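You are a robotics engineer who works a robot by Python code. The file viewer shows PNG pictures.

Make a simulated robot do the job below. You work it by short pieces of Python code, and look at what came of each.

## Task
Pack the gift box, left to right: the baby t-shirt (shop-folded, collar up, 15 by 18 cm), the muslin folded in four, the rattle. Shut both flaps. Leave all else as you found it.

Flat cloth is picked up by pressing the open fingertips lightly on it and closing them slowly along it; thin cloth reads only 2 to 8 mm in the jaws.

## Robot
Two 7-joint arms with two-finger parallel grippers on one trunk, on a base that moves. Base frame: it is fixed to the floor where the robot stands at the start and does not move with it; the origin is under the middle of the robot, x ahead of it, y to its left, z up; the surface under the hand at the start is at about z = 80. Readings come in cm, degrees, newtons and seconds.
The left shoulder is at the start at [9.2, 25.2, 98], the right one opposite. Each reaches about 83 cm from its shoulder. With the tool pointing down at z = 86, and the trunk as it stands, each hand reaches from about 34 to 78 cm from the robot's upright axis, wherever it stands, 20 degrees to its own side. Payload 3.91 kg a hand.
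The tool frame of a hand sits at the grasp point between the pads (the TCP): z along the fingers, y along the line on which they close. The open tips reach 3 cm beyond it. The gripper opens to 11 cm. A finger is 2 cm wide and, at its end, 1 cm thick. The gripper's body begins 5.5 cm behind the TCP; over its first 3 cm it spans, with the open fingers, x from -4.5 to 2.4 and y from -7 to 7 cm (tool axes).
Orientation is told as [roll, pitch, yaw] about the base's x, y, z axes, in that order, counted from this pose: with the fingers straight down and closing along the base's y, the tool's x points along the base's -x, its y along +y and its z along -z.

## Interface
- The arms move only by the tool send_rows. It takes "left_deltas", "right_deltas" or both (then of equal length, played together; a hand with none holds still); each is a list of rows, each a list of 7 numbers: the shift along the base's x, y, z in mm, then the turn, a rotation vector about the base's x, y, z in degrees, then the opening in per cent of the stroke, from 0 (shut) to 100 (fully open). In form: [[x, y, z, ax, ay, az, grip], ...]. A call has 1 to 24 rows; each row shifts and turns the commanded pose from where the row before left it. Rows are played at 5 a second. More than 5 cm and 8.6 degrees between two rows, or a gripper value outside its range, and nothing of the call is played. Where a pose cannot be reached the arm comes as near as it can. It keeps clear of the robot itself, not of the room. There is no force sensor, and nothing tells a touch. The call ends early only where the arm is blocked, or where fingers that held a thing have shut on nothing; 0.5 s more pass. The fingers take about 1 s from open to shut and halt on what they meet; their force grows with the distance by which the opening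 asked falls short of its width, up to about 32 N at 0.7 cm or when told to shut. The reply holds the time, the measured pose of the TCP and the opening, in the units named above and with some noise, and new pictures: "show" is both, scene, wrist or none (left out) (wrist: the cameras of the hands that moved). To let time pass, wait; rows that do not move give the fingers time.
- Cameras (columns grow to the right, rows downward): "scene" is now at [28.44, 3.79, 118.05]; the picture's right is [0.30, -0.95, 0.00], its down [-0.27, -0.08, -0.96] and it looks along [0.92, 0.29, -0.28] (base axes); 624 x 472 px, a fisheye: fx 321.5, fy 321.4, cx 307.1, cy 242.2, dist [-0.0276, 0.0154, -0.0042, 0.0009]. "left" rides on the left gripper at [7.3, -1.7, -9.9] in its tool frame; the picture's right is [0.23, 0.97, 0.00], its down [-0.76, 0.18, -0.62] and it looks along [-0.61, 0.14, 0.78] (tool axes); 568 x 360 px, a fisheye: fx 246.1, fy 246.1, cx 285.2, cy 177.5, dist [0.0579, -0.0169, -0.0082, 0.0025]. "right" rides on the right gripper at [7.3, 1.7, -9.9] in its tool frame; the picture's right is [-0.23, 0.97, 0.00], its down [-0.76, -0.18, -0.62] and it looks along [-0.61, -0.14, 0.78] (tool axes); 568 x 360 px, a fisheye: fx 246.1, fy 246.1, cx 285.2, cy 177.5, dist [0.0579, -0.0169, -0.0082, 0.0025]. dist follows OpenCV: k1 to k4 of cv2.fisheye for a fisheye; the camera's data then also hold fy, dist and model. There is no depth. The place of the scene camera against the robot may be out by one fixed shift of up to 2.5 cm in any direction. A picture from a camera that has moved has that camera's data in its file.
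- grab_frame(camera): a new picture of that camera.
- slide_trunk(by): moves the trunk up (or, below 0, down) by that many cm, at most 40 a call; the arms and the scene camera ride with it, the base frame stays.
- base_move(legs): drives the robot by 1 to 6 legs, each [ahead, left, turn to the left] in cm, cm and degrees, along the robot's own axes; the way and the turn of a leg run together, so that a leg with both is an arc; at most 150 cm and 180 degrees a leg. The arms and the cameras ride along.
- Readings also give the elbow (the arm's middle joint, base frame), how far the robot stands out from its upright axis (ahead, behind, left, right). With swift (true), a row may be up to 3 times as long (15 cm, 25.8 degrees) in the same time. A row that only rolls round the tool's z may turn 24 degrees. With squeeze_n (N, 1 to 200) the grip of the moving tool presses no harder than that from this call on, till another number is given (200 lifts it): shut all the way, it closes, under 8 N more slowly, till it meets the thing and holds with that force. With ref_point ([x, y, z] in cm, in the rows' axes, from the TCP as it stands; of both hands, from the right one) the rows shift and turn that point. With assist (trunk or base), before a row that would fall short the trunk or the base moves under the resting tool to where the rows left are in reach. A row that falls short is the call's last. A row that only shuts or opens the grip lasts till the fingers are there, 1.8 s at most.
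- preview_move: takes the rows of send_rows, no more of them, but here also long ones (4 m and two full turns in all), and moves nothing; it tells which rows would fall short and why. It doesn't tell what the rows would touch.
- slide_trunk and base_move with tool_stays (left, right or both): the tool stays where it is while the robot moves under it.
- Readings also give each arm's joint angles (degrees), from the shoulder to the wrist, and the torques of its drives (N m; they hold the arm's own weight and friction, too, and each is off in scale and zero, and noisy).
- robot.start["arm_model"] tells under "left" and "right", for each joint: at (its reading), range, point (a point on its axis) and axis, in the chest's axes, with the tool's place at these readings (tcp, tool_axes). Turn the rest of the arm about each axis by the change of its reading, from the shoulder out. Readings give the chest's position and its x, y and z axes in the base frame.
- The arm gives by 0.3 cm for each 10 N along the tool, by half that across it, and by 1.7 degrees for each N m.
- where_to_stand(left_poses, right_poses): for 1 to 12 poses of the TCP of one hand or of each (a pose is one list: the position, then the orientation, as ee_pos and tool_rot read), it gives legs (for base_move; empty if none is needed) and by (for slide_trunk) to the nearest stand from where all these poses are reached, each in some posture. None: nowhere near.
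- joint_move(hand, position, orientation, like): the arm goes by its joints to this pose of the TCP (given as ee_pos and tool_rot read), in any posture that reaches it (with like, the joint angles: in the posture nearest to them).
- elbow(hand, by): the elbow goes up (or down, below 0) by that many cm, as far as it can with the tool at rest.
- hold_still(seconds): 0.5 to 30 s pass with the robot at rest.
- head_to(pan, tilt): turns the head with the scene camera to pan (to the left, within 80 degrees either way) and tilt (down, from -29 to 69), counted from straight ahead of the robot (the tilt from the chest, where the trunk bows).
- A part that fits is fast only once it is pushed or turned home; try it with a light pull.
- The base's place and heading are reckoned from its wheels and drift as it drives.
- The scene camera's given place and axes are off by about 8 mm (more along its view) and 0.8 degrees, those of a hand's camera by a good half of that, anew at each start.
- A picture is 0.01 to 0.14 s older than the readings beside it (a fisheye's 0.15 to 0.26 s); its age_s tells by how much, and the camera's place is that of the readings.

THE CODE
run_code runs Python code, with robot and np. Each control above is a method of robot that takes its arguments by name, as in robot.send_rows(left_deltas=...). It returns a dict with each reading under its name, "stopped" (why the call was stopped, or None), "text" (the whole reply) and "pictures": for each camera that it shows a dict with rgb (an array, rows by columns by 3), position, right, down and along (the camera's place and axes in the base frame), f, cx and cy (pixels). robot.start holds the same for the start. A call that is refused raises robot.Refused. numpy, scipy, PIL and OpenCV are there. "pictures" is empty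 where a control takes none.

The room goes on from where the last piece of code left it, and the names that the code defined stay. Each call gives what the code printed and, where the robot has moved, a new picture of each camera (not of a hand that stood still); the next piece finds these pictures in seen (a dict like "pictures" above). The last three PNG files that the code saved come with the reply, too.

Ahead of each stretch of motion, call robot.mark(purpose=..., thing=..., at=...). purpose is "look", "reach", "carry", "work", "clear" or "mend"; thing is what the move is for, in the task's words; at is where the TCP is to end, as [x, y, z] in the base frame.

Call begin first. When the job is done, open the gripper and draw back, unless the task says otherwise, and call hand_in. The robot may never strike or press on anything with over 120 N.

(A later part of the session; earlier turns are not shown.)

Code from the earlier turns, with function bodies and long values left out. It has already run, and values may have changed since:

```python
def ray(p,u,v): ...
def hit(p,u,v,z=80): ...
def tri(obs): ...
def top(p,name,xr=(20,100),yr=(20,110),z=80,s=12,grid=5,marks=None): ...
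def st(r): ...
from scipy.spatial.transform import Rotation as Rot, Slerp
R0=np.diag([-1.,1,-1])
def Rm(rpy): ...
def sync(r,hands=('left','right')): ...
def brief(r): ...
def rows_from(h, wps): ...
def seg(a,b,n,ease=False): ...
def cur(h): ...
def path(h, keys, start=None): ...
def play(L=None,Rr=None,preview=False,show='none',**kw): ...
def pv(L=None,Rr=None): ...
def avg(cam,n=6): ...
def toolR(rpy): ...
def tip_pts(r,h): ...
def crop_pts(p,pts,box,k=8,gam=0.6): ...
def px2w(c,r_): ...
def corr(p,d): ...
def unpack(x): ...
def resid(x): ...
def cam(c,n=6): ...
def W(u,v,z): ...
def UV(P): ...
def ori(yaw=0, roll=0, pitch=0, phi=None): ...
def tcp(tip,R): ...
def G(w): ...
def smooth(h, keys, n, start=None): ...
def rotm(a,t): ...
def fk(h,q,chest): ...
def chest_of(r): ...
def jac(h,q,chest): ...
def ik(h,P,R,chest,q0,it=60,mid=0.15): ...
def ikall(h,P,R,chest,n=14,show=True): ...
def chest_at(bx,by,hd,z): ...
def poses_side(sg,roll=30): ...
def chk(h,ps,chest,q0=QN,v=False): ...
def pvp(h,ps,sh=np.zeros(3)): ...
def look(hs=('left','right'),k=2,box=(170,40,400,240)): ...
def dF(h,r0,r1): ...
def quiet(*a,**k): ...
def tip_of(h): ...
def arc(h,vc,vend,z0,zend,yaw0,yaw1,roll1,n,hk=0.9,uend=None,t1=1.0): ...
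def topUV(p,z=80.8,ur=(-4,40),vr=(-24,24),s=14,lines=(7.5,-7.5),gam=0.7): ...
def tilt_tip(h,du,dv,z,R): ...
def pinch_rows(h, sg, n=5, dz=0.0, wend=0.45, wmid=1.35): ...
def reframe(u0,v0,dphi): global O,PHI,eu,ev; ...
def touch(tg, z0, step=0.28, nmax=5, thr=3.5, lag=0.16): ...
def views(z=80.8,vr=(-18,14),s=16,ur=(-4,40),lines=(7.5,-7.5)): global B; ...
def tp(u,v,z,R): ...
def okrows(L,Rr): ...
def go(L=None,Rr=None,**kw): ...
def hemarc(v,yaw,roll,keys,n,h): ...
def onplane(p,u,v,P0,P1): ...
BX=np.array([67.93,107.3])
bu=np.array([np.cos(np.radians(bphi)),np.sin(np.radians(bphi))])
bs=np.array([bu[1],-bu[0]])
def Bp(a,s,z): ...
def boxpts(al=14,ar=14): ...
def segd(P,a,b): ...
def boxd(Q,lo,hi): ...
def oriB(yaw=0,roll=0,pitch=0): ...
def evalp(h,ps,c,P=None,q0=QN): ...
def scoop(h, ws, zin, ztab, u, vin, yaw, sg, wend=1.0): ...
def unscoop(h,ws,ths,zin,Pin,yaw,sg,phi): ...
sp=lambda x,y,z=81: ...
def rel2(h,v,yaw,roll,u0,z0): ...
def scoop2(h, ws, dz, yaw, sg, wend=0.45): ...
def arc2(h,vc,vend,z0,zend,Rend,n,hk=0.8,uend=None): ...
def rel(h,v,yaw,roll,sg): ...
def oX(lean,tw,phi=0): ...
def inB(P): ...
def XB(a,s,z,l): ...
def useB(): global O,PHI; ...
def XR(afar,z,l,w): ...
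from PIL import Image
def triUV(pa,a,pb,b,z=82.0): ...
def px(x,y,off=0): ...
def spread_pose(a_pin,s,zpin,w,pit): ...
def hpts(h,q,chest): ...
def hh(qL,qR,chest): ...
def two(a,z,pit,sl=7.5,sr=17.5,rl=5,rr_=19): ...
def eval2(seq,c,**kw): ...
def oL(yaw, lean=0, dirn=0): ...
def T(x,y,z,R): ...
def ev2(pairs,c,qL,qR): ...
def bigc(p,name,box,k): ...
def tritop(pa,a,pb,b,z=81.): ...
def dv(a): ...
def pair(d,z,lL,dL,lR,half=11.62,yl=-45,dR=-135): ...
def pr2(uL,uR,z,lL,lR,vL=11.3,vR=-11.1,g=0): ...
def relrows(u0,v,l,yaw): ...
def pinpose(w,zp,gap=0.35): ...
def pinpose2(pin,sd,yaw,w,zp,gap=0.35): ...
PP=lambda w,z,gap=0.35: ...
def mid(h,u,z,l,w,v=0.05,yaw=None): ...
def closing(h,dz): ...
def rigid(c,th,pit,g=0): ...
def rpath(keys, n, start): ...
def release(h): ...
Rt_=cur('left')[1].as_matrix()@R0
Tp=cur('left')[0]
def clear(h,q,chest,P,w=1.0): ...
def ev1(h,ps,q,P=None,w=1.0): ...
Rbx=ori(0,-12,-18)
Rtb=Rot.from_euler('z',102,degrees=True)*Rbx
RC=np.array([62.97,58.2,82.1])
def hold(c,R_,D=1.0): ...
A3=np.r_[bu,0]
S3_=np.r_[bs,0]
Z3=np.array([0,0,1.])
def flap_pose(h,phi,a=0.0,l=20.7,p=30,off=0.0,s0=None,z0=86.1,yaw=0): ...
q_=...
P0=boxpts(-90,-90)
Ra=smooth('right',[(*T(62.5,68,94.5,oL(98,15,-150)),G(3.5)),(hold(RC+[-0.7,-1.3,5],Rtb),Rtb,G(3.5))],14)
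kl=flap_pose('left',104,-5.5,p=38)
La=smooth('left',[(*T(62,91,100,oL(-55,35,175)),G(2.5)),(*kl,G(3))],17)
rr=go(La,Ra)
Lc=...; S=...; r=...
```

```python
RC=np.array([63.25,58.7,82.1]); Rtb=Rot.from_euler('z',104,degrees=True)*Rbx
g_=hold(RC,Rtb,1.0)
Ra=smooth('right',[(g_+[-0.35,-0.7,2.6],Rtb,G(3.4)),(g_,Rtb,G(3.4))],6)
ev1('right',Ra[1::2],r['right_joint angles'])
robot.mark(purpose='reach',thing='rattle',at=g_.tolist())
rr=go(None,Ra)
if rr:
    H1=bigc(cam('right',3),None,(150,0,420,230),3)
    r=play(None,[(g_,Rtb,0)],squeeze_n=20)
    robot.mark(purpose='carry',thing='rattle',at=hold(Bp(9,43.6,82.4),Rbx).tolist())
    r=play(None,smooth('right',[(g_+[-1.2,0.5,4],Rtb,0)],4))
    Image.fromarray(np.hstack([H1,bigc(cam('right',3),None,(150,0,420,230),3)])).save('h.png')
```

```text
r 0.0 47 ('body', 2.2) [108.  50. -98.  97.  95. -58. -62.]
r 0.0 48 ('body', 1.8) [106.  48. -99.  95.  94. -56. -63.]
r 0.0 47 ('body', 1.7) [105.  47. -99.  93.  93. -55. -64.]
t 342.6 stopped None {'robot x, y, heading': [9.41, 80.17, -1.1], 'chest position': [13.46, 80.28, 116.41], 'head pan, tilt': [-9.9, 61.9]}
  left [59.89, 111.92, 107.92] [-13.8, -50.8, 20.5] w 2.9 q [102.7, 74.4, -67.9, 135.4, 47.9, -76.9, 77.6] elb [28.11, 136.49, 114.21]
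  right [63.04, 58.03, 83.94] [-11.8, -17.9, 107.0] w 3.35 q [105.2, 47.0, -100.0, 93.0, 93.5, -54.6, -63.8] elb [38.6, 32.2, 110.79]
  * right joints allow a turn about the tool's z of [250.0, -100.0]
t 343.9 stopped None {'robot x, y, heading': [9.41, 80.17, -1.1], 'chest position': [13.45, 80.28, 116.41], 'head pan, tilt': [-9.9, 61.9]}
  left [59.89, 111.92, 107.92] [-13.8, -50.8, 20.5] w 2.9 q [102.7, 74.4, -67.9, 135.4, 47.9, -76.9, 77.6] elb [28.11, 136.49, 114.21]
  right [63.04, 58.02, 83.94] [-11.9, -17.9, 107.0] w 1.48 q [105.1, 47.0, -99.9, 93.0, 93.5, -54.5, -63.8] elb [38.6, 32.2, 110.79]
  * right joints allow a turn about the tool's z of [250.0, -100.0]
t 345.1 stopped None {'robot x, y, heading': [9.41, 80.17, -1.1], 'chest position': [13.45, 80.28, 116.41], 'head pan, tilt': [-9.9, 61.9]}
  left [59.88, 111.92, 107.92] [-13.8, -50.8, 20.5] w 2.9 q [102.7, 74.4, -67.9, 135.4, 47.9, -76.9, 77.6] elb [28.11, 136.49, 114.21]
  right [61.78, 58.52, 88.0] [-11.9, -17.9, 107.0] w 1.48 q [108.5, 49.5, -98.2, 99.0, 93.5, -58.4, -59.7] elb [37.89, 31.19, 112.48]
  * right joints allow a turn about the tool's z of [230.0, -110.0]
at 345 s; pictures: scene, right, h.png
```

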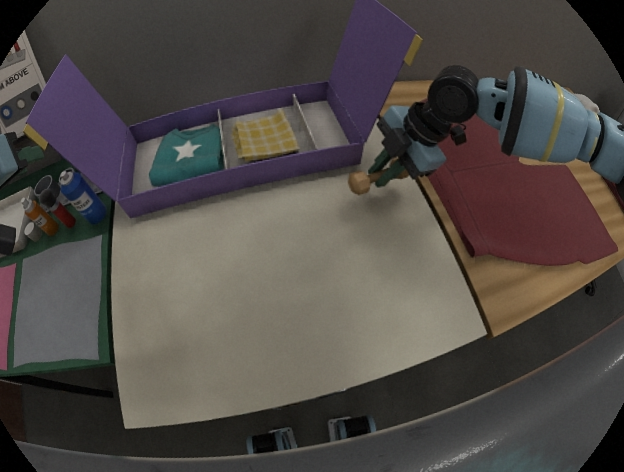

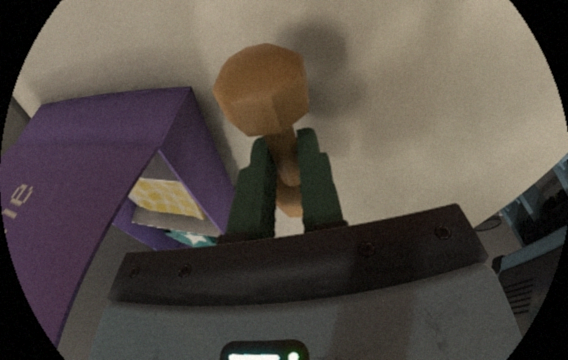

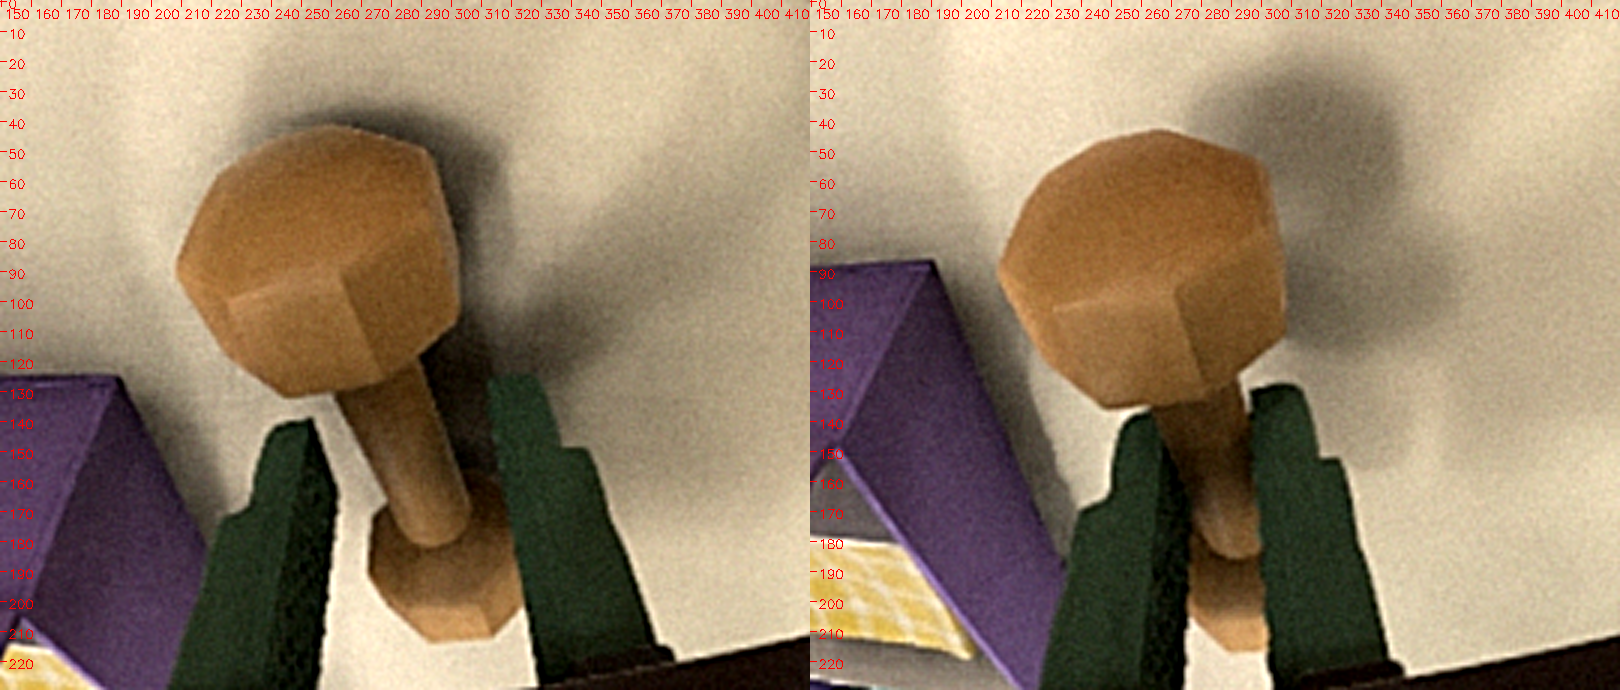

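```python
Rmid=Rot.from_euler('z',45,degrees=True)*Rbx
Ra=smooth('right',[(hold(Bp(-9,44.5,90),Rmid),Rmid,0),(hold(Bp(-2,43.4,90.5),Rbx),Rbx,0),(hold(Bp(9,43.5,89),Rbx),Rbx,0)],21)
ev1('right',[(a[0],a[1],G(1.5)) for a in Ra[::2]],r['right_joint angles'])
rr=go(None,Ra)
if rr:
    r=rr; Rc=cam('right',8); S=cam('scene',6)
    bigc(Rc,'h.png',(100,0,470,260),3)
    Image.fromarray(np.hstack([topUV(Rc,z_,(-3,24),(-53,-35),26,lines=(-39.7,-48.3)) for z_ in(80.35,83.9,86.1)])).save('a.png')
```

```text
r 0.0 43 ('body', 2.8) [109.  50. -99. 101.  91. -58. -53.]
r 0.0 38 ('body', 3.8) [111.  50. -99. 105.  86. -57. -38.]
r 0.0 34 ('body', 4.7) [ 112.   50. -100.  109.   80.  -58.  -20.]
r 0.0 31 ('body', 5.5) [ 113.   49. -100.  112.   73.  -61.   -0.]
r 0.0 30 ('body', 6.2) [ 114.   46. -100.  114.   68.  -66.   18.]
r 0.0 30 ('body', 6.4) [ 114.   42. -100.  114.   65.  -72.   36.]
r 0.0 34 ('body', 5.5) [114.  38. -99. 109.  65. -78.  49.]
r 0.0 33 ('fing', 4.2) [114.  32. -98. 101.  66. -82.  59.]
r 0.0 30 ('fing', 3.3) [113.  27. -97.  91.  67. -85.  65.]
r 0.0 34 ('fing', 3.3) [112.  21. -97.  75.  68. -81.  56.]
r 0.0 34 ('fing', 3.0) [111.  12. -96.  54.  69. -76.  44.]
t 349.8 stopped None {'robot x, y, heading': [9.41, 80.17, -1.1], 'chest position': [13.5, 80.31, 116.35], 'head pan, tilt': [-9.9, 61.9]}
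  left [59.9, 111.92, 107.93] [-13.8, -50.8, 20.5] w 2.9 q [105.8, 74.6, -71.1, 135.4, 48.1, -76.3, 78.2] elb [28.11, 136.5, 114.6]
  right [78.46, 64.73, 90.87] [-11.9, -18.1, 3.1] w 1.48 q [110.4, 12.0, -95.0, 54.6, 68.6, -76.8, 44.2] elb [47.69, 50.39, 112.6]
  * right joints allow a turn about the tool's z of [130.0, -210.0]
at 350 s; pictures: scene, right, h.png, a.png
```

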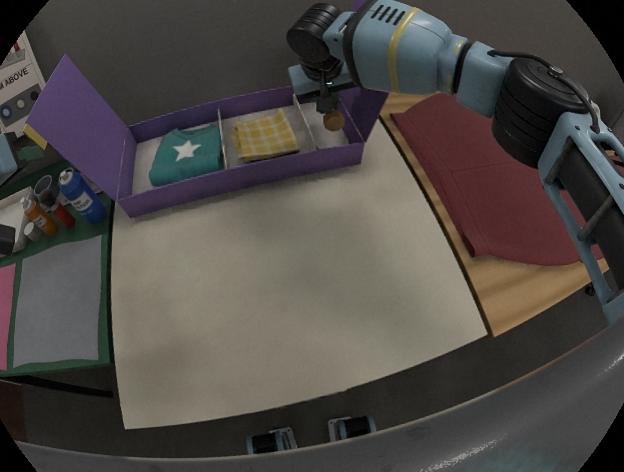

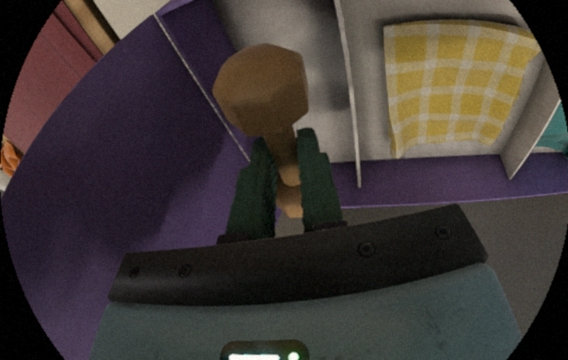

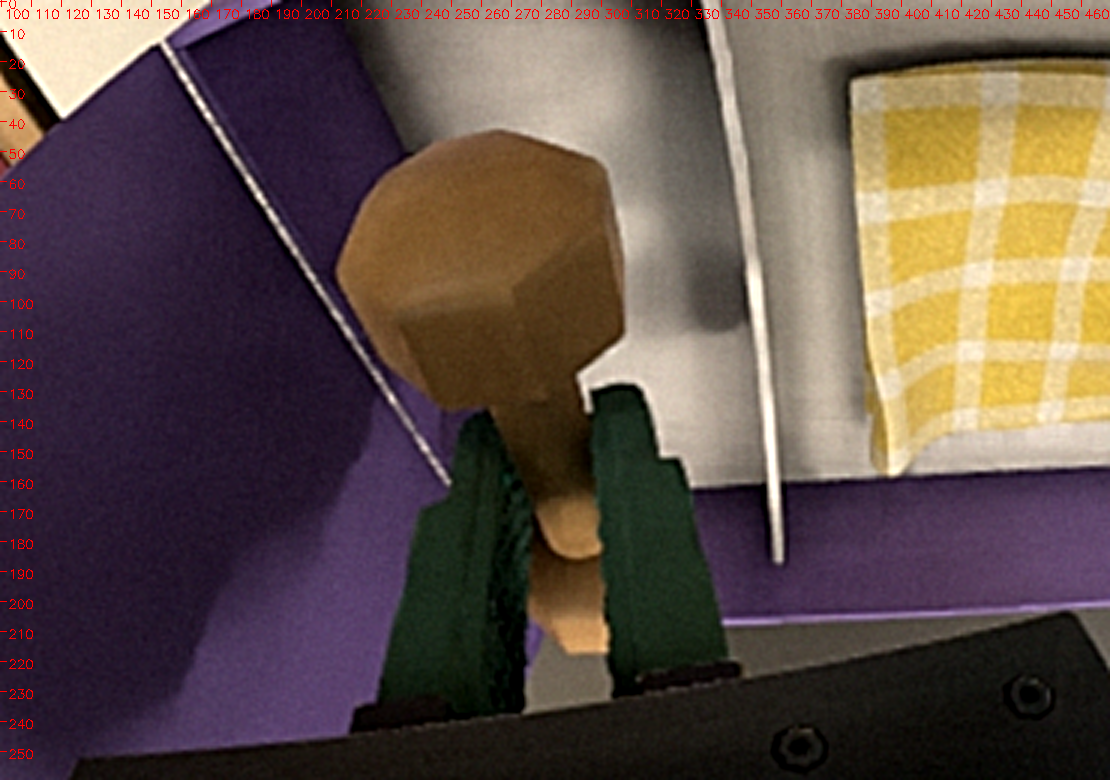

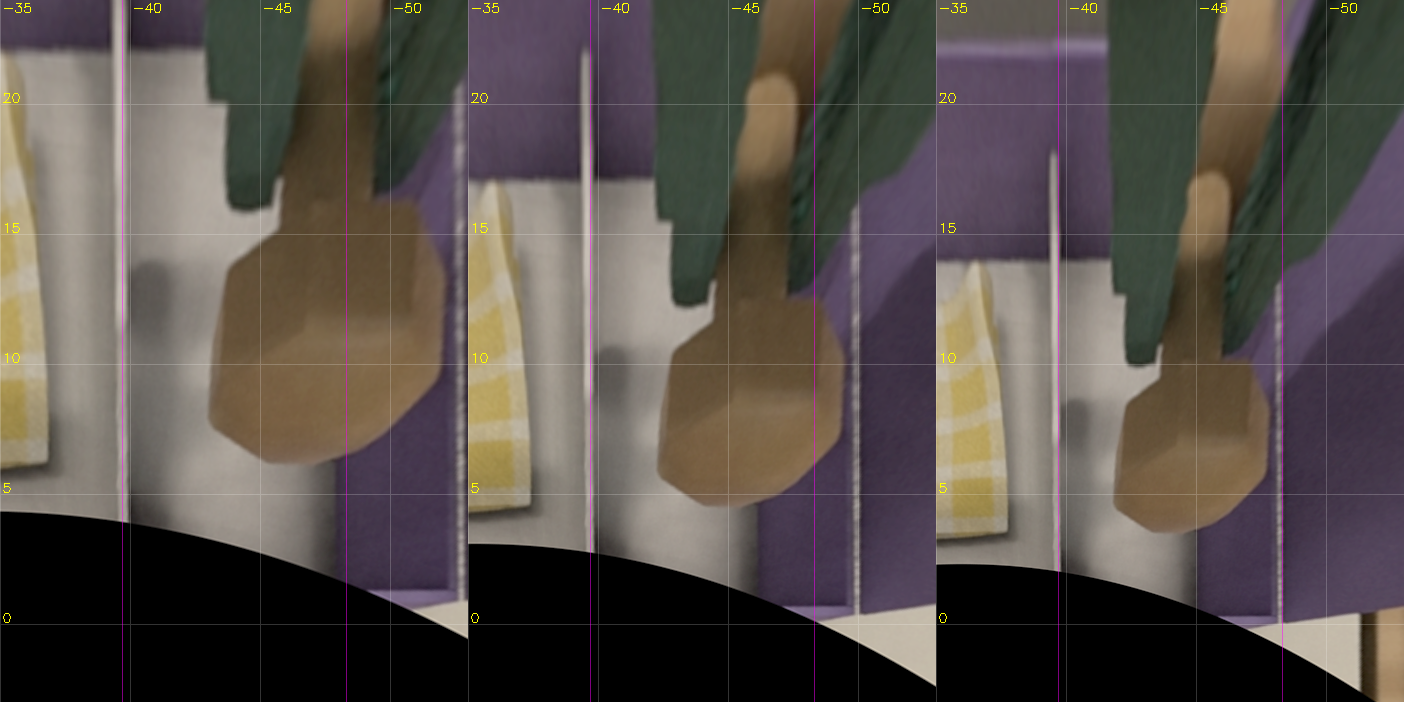

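```python
g_=hold(Bp(9.5,43.7,82.47),Rbx)
Ra=smooth('right',[(g_+[0,0,1.5],Rbx,0),(g_,Rbx,0)],7)
ev1('right',[(a[0],a[1],G(2.6)) for a in Ra[2::2]],r['right_joint angles'])
r0_=r
rr=go(None,Ra)
if rr:
    r=rr; print(r['right_ee_pos'],g_.round(2)); H1=bigc(cam('right',3),None,(130,0,450,240),3)
    robot.mark(purpose='clear',thing='rattle',at=(g_+[-3,1,9]).tolist())
    r=play(None,[(g_,Rbx,G(2.7))])
    ax_=Rbx.apply([0,0,1.])
    r=go(None,smooth('right',[(g_+[-0.4,0.2,3],Rbx,G(2.7)),(g_+[-2.5,0.8,8.5],Rbx,G(2.7))],6))
    Image.fromarray(np.hstack([H1,bigc(cam('right',4),None,(130,0,450,240),3)])).save('h.png')
```

```text
r 0.0 33 ('fing', 1.6) [108.  10. -96.  51.  68. -74.  43.]
r 0.0 32 ('fing', 1.1) [106.   9. -96.  48.  67. -72.  43.]
r 0.0 31 ('fing', 0.7) [104.   8. -97.  46.  67. -70.  42.]
t 351.6 stopped None {'robot x, y, heading': [9.41, 80.17, -1.1], 'chest position': [13.47, 80.3, 116.4], 'head pan, tilt': [-9.9, 61.9]}
  left [59.88, 111.92, 107.93] [-13.8, -50.8, 20.5] w 2.9 q [105.8, 74.7, -71.2, 135.4, 48.0, -76.3, 78.2] elb [27.98, 136.5, 114.7]
  right [78.99, 64.57, 84.44] [-11.9, -18.1, 3.2] w 1.48 q [104.7, 8.4, -97.3, 46.1, 67.3, -69.7, 42.3] elb [47.39, 52.5, 109.2]
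  * right joints allow a turn about the tool's z of [130.0, -210.0]
[78.99, 64.57, 84.44] [79.03 64.53 84.33]
t 352.1 stopped None {'robot x, y, heading': [9.41, 80.17, -1.1], 'chest position': [13.48, 80.3, 116.39], 'head pan, tilt': [-9.9, 61.9]}
  left [59.89, 111.92, 107.91] [-13.8, -50.8, 20.5] w 2.9 q [105.7, 74.7, -71.1, 135.4, 48.0, -76.3, 78.2] elb [28.11, 136.5, 114.69]
  right [78.99, 64.6, 84.3] [-12.0, -18.1, 3.2] w 2.67 q [104.6, 8.3, -97.3, 46.0, 67.3, -69.7, 42.3] elb [47.39, 52.5, 109.2]
  * right joints allow a turn about the tool's z of [130.0, -210.0]
t 353.8 stopped None {'robot x, y, heading': [9.41, 80.17, -1.1], 'chest position': [13.45, 80.28, 116.41], 'head pan, tilt': [-9.9, 61.9]}
  left [59.88, 111.93, 107.91] [-13.8, -50.8, 20.5] w 2.9 q [105.7, 74.7, -71.2, 135.4, 48.0, -76.2, 78.2] elb [28.0, 136.49, 114.71]
  right [76.47, 65.29, 92.84] [-11.9, -18.1, 3.1] w 2.67 q [112.6, 15.0, -95.5, 63.1, 69.3, -79.6, 49.0] elb [47.49, 48.6, 113.89]
  * right joints allow a turn about the tool's z of [130.0, -220.0]
at 354 s; pictures: scene, right, h.png
```

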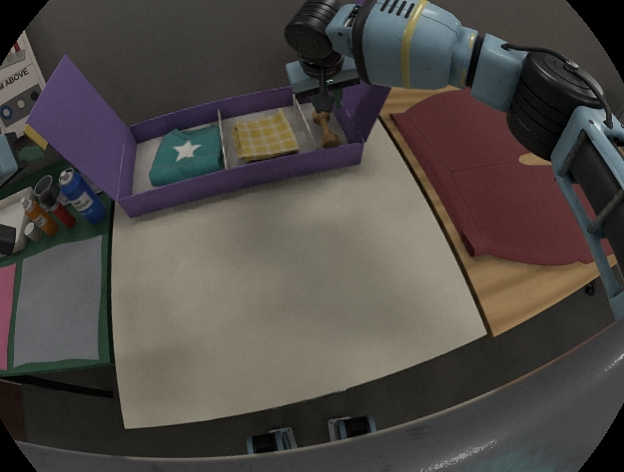

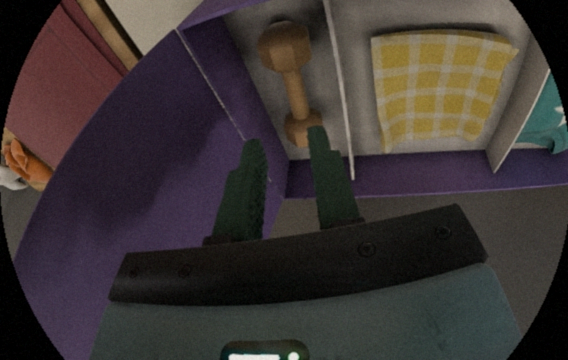

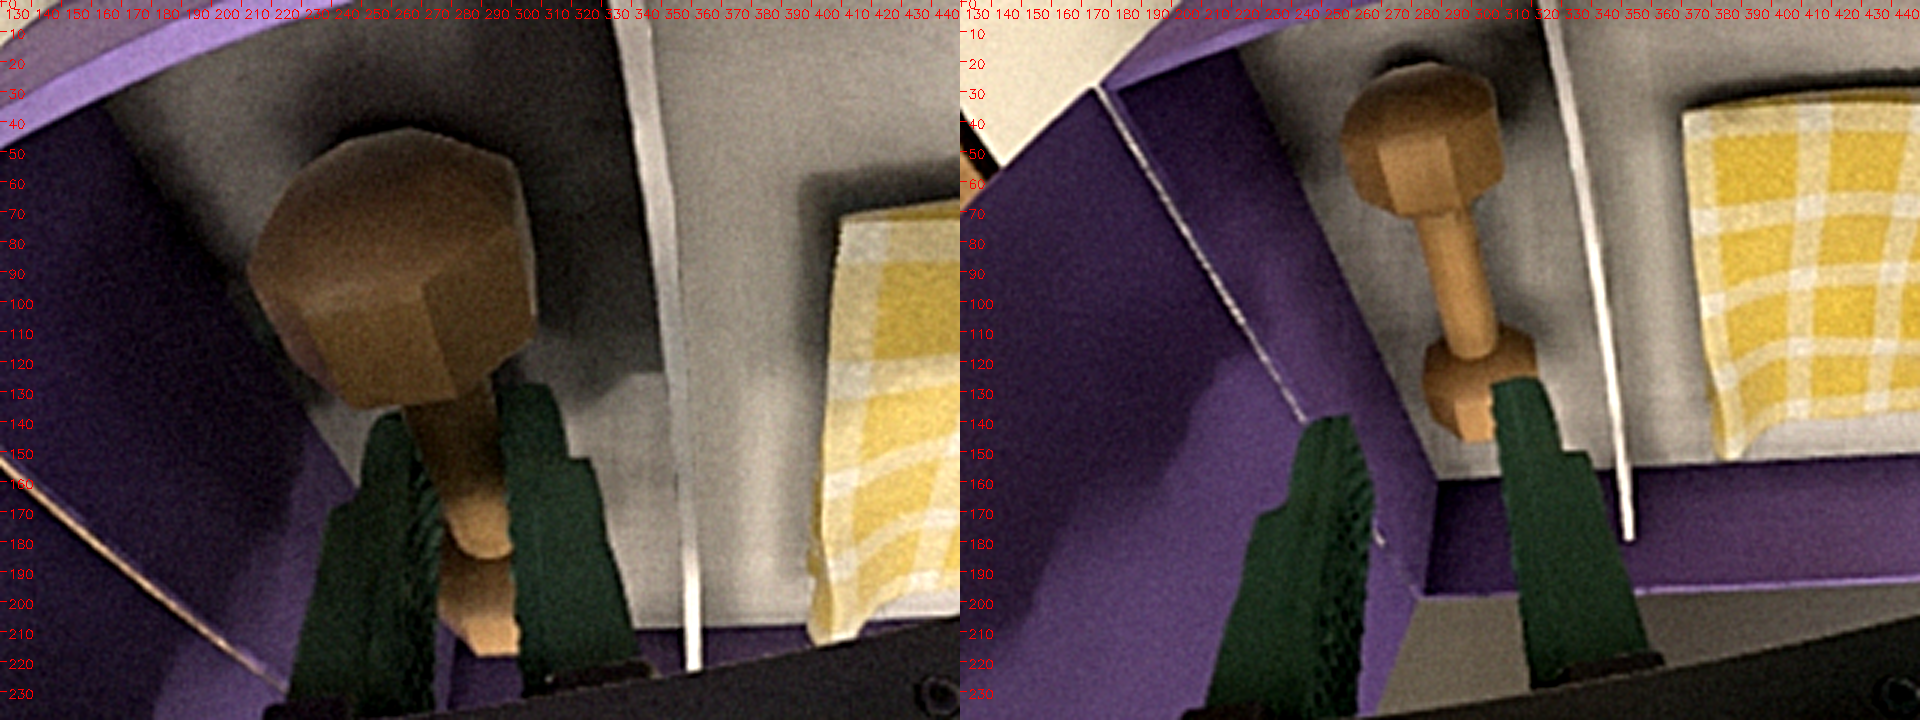

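```python
kr=flap_pose('right',104,-5.5,p=36)
Rm_=Slerp([0,1],Rot.concatenate([cur('right')[1],kr[1]]))(0.55)
Ra=smooth('right',[(tcp(Bp(-4.5,45,98.5),Rm_),Rm_,G(3)),(*kr,G(3))],12)
ev1('right',Ra[1::2],r['right_joint angles'])
robot.mark(purpose='reach',thing='right flap',at=flap_pose('right',104,0,p=33)[0].tolist())
rr=go(None,Ra)
if rr:
    r=rr; S=cam('scene',24); Lc=cam('left',12); Rc=cam('right',12)
    Image.fromarray(np.hstack([bigc(Lc,None,(215,0,345,230),4),bigc(Rc,None,(225,0,355,230),4)])).save('h.png')
    Image.fromarray(np.hstack([bigc(S,None,(15,110,60,160),14),bigc(S,None,(390,25,435,75),14)])).save('s.png')
    bigc(S,'a.png',(105,70,385,225),5)
```

```text
r 0.0 34 ('fing', 4.0) [114.  23. -96.  82.  66. -80.  61.]
r 0.0 33 ('fing', 4.1) [116.  32. -96. 101.  61. -81.  72.]
r 0.0 29 ('fing', 4.5) [118.  39. -95. 114.  56. -81.  80.]
r 0.0 22 ('fing', 4.5) [120.  47. -93. 122.  51. -79.  84.]
r 0.0 16 ('fing', 4.0) [120.  56. -91. 127.  48. -75.  84.]
r 0.0 14 ('fing', 3.9) [121.  63. -90. 129.  46. -69.  82.]
t 356.7 stopped None {'robot x, y, heading': [9.41, 80.17, -1.1], 'chest position': [13.46, 80.29, 116.41], 'head pan, tilt': [-9.9, 61.9]}
  left [59.89, 111.93, 107.92] [-13.8, -50.8, 20.5] w 2.9 q [105.7, 74.7, -71.2, 135.4, 48.0, -76.2, 78.2] elb [28.0, 136.49, 114.71]
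  right [62.76, 53.7, 107.93] [15.1, -52.6, -15.7] w 2.98 q [118.7, 63.2, -87.3, 129.3, 45.6, -70.0, 81.0] elb [31.78, 26.3, 116.91]
  * right joints allow a turn about the tool's z of [100.0, -280.0]
at 357 s; pictures: scene, right, h.png, s.png, a.png
```

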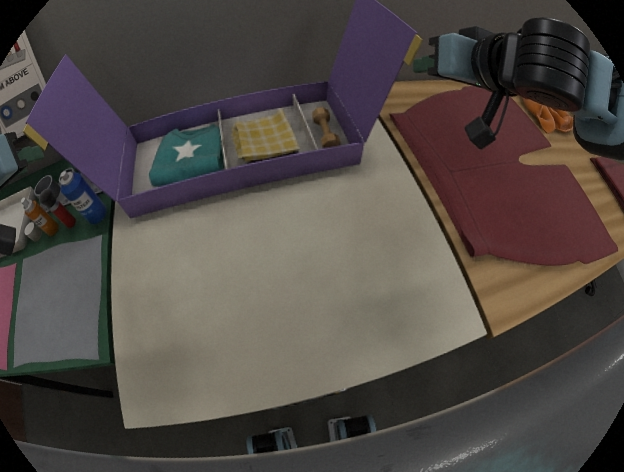

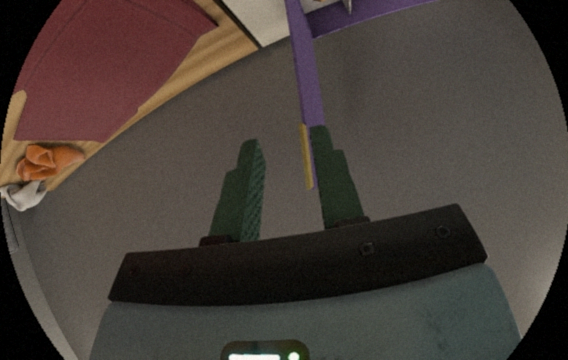

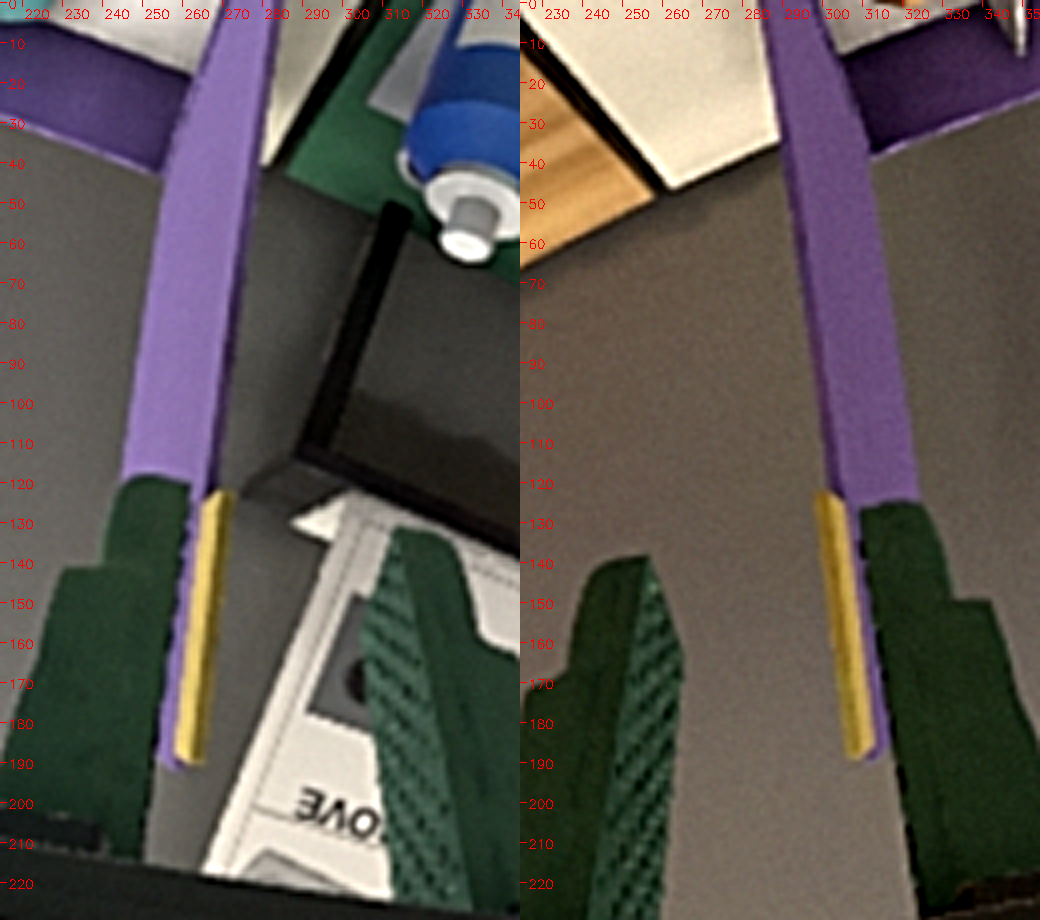

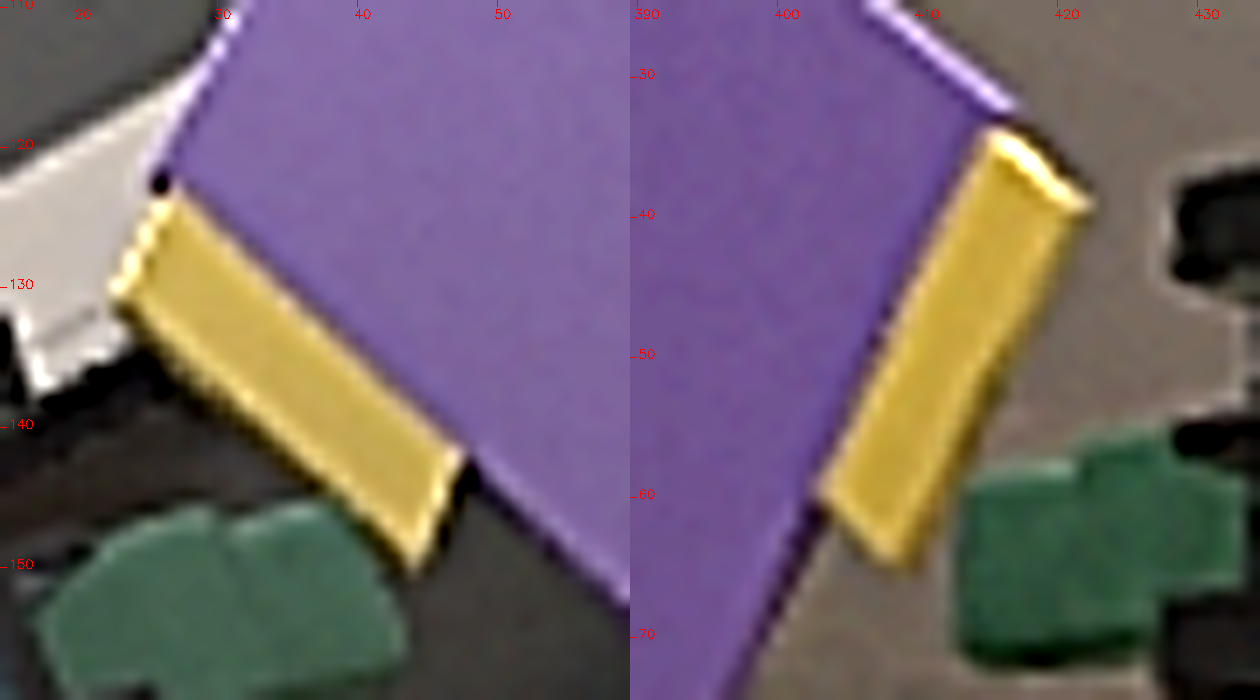

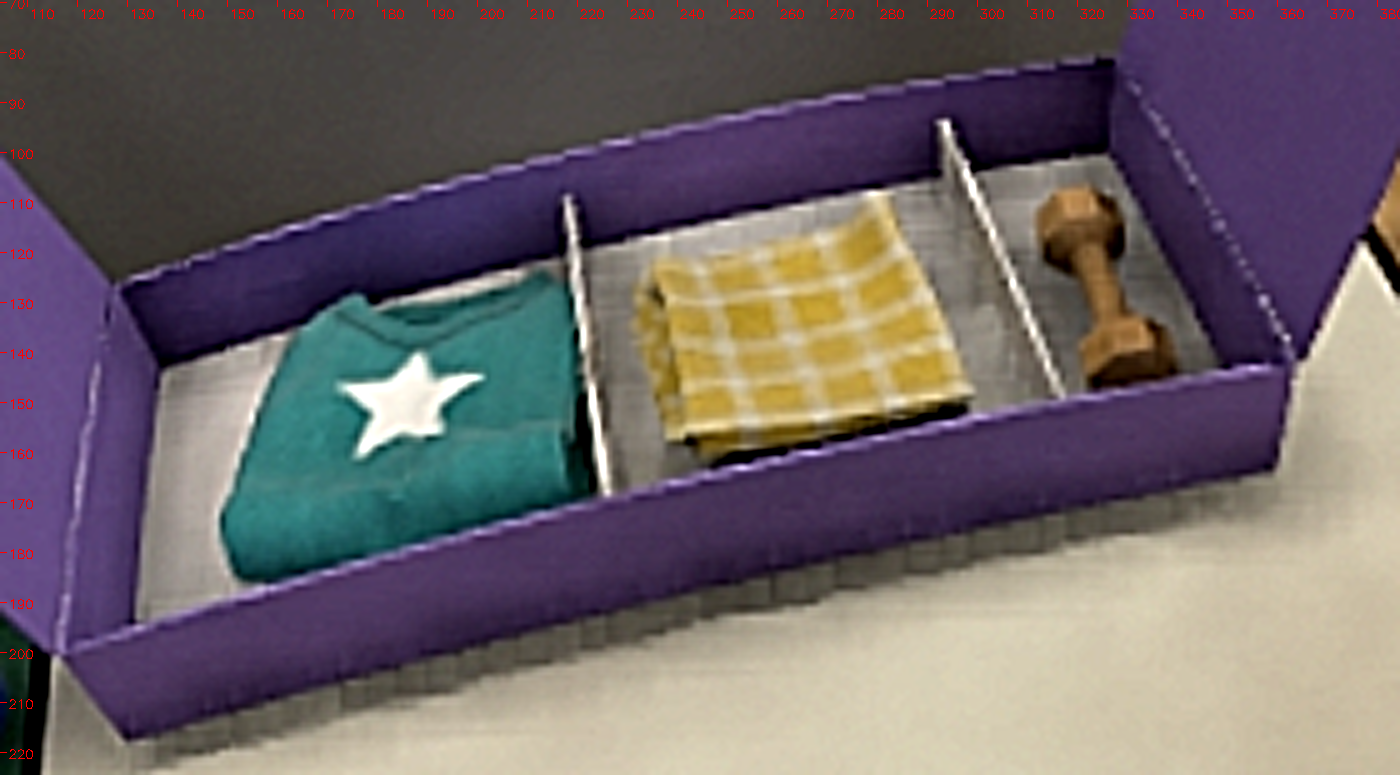

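```python
def inB2(P): return np.array([(P[:2]-BX)@bu,(P[:2]-BX)@bs,P[2]]).round(2)
for p_,ob,s0,sg in[(Lc,[((23,130.5),(263,189)),((44,150),(270,122)),((27,123),(259.5,190)),((47.5,142),(266,126))],0,1),(Rc,[((421.5,39.5),(308,188)),((408.5,65),(300,122.5)),((415,34),(311,187)),((403,59.5),(303.5,126))],48.15,-1)]:
    for a,b in ob:
        X_,e_=tri([(S,*a),(p_,*b)]); q_=inB2(X_); d_=np.array([sg*(q_[1]-s0),q_[2]-86.1]); print(q_,e_,'l',np.hypot(*d_).round(1),'phi',np.degrees(np.arctan2(d_[1],d_[0])).round(1))
for p_,a,b in[(Lc,(119,127),(254.5,43)),(Rc,(325,81),(311.5,39))]:
    X_,e_=tri([(S,*a),(p_,*b)]); print('far hinge',inB2(X_),e_,inB2(hit(p_,*b,86.1)))
print(inB2(hit(S,114,200,86.1)),inB2(hit(S,361,142,86.1)))
```

```text
[ -2.57  -5.31 109.34] [0.11 0.11] l 23.8 phi 102.9
[ -2.71  -4.16 104.63] [0.18 0.18] l 19.0 phi 102.7
[ -0.94  -5.3  109.46] [0.26 0.26] l 24.0 phi 102.8
[ -0.8   -4.2  104.57] [0.23 0.23] l 18.9 phi 102.8
[ -2.66  53.42 109.25] [0.03 0.03] l 23.7 phi 102.8
[ -2.55  52.33 104.6 ] [0.05 0.05] l 19.0 phi 102.7
[ -0.83  53.44 109.33] [0.07 0.07] l 23.8 phi 102.8
[ -0.73  52.36 104.58] [0.1 0.1] l 19.0 phi 102.8
far hinge [17.4  -0.07 89.22] [0.34 0.34] [22.54  0.31 86.1 ]
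far hinge [23.44 47.82 85.27] [0.24 0.24] [22.34 47.93 86.1 ]
[-0.31 -0.51 86.1 ] [-0.17 47.68 86.1 ]
at 357 s; pictures: none, as the robot has not moved
```

```python
S0_={'left':0.0,'right':48.15}
def fp(h,phi,w=1.6,a=-1.0,off=None):
    p=np.interp(phi,[0,30,103],[28,29,35]); off=np.interp(phi,[0,20,103],[-0.12,0.0,0.1]) if off is None else off
    return (*flap_pose(h,phi,a,l=21.4,p=p,off=off,s0=S0_[h]),G(w))
rows={}
for h_ in('left','right'):
    w_=smooth(h_,[fp(h_,102.8,2.4,a=-3.0),fp(h_,102.8,2.0)],5)+[fp(h_,102.7,1.6)]
    rows[h_]=w_; ev1(h_,w_[1::2],r[h_+'_joint angles'],boxpts(-90,-90))
robot.mark(purpose='reach',thing='flaps',at=rows['right'][-1][0].tolist())
rr=go(rows['left'],rows['right'])
if rr:
    ra=rr; H1=[bigc(cam(h_,3),None,(215,40,355,230),3) for h_ in('left','right')]
    robot.mark(purpose='work',thing='flaps',at=fp('right',0)[0].tolist())
    r=go(*[[fp(h_,ph) for ph in(101.3,99,96,92.5,89,86.5,85)] for h_ in('left','right')])
    print([dF(h_,ra,r)[0] for h_ in('left','right')])
    Image.fromarray(np.hstack(H1+[bigc(cam(h_,3),None,(215,40,355,230),3) for h_ in('left','right')])).save('h.png')
```

```text
l 0.0 10 ('fing', 20.7) [106.  73. -71. 133.  46. -75.  77.]
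l 0.0 14 ('fing', 20.5) [106.  71. -72. 129.  45. -74.  76.]
l 0.0 16 ('fing', 20.5) [106.  70. -72. 128.  45. -73.  76.]
r 0.0 17 ('fing', 20.6) [119.  61. -87. 126.  46. -69.  80.]
r 0.0 22 ('fing', 20.5) [119.  59. -87. 122.  46. -68.  78.]
r 0.0 23 ('fing', 20.5) [119.  58. -87. 120.  46. -67.  78.]
t 358.0 stopped None {'robot x, y, heading': [9.41, 80.17, -1.1], 'chest position': [13.52, 80.27, 116.31], 'head pan, tilt': [-9.9, 61.9]}
  left [64.3, 111.86, 108.51] [-14.6, -53.6, 20.8] w 1.65 q [105.1, 69.9, -70.8, 127.8, 44.6, -73.5, 75.4] elb [30.5, 135.39, 114.01]
  right [67.27, 54.26, 108.63] [15.0, -53.5, -15.2] w 1.57 q [120.1, 58.0, -88.4, 120.1, 46.2, -66.6, 77.9] elb [34.29, 28.01, 117.3]
  * left joints allow a turn about the tool's z of [260.0, -100.0]
  * right joints allow a turn about the tool's z of [180.0, -280.0]
t 359.8 stopped None {'robot x, y, heading': [9.41, 80.17, -1.1], 'chest position': [13.45, 80.31, 116.37], 'head pan, tilt': [-9.9, 61.9]}
  left [64.64, 105.35, 108.97] [6.0, -56.4, -4.5] w 1.65 q [107.2, 59.0, -73.3, 128.7, 39.4, -82.1, 68.1] elb [35.9, 132.1, 113.8]
  right [66.8, 60.94, 109.06] [-6.0, -56.3, 10.4] w 1.57 q [122.5, 48.0, -91.5, 121.0, 42.2, -72.8, 73.0] elb [38.49, 31.8, 118.69]
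  * left joints allow a turn about the tool's z of [270.0, -190.0]
  * right joints allow a turn about the tool's z of [180.0, -280.0]
[array([ 1.9,  0.6, -1.6]), array([-0.5,  0.7, -0.2])]
at 360 s; pictures: scene, right, left, h.png
```

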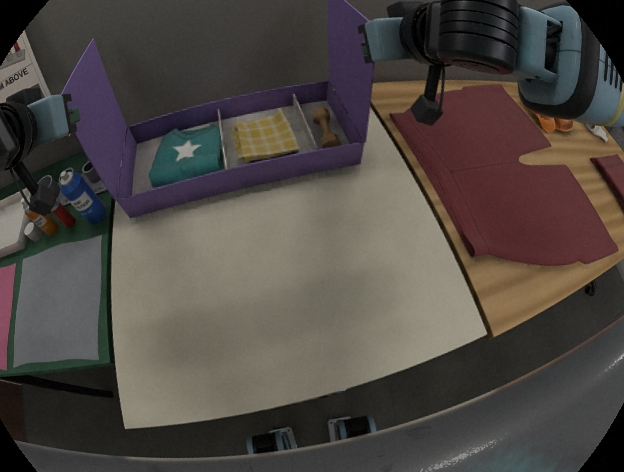

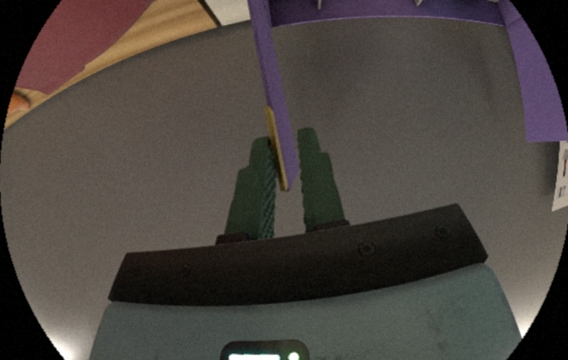

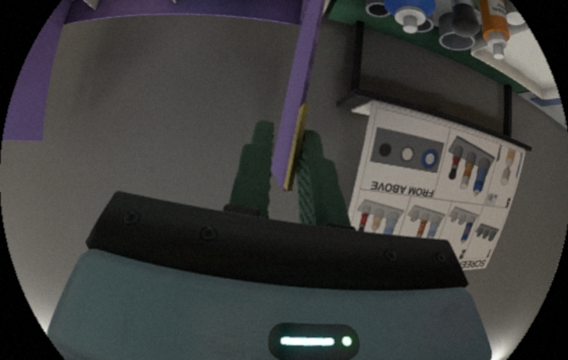

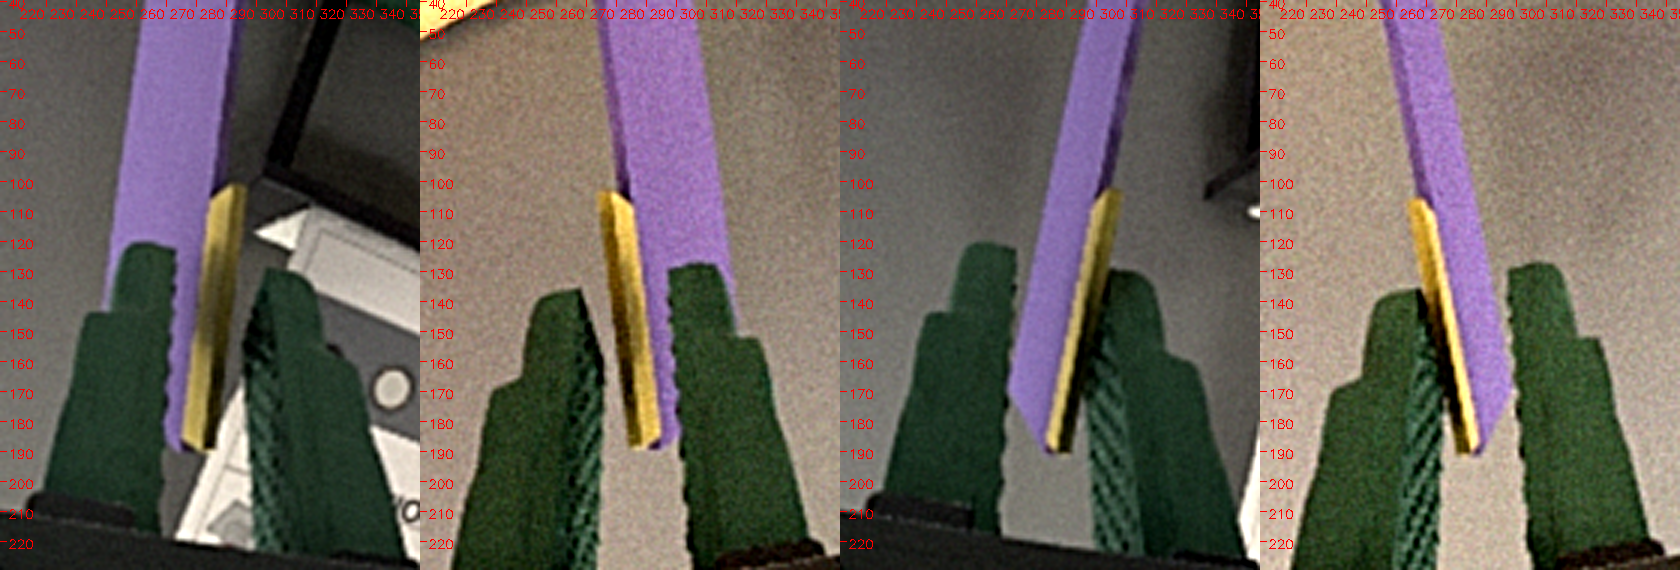

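```python
def ease(a,b,n): s=np.arange(1,n+1)/n; return a+(b-a)*(0.45*s+0.55*(3*s*s-2*s**3))
Ra=[fp('right',ph) for ph in ease(85,0,20)]; La=[fp('left',ph) for ph in ease(85,56,20)]
ev2([(a[:2],b[:2]) for a,b in list(zip(La,Ra))[4::5]],chest_of(r),r['left_joint angles'],r['right_joint angles'])
robot.mark(purpose='work',thing='flaps',at=Ra[-1][0].tolist())
ra=r; rr=go(La,Ra)
if rr:
    r=rr; print(np.array(r['right_ee_pos'])-Ra[-1][0])
    Rc=cam('right',6); bigc(Rc,'h.png',(140,0,440,240),4)
```

```text
L 0.0 15 ('fing', 6.7) R 0.0 24 ('fing', 10.5) hh 20.8 [108.  55. -75. 129.  38. -85.  66.] [123.  38. -96. 120.  38. -77.  68.]
L 0.0 16 ('fing', 9.6) R 0.0 29 ('fing', 12.8) hh 11.4 [110.  50. -80. 128.  35. -87.  63.] [ 122.   23. -105.  114.   30.  -80.   57.]
L 0.0 17 ('body', 11.7) R 0.0 29 ('fing', 4.7) hh 9.0 [113.  45. -86. 127.  32. -88.  60.] [ 119.   10. -117.  106.   23.  -78.   43.]
L 0.0 18 ('body', 12.9) R 0.0 27 ('fing', 0.8) hh 8.7 [115.  42. -91. 125.  31. -88.  59.] [ 111.    7. -119.   99.   15.  -78.   26.]
t 364.3 stopped None {'robot x, y, heading': [9.41, 80.17, -1.1], 'chest position': [13.48, 80.28, 116.33], 'head pan, tilt': [-9.9, 61.9]}
  left [65.07, 95.2, 105.34] [39.7, -47.8, -45.4] w 1.65 q [110.6, 41.6, -85.8, 125.3, 29.2, -89.5, 56.2] elb [43.12, 124.69, 113.6]
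  right [65.73, 80.44, 87.44] [-61.9, 0.0, 93.0] w 1.6 q [117.3, 3.1, -127.1, 98.8, 20.3, -75.1, 34.2] elb [48.2, 54.9, 115.0]
  * left joints allow a turn about the tool's z of [270.0, -200.0]
  * right joints allow a turn about the tool's z of [230.0, -220.0]
[0.08 0.04 0.05]
at 364 s; pictures: scene, right, left, h.png
```

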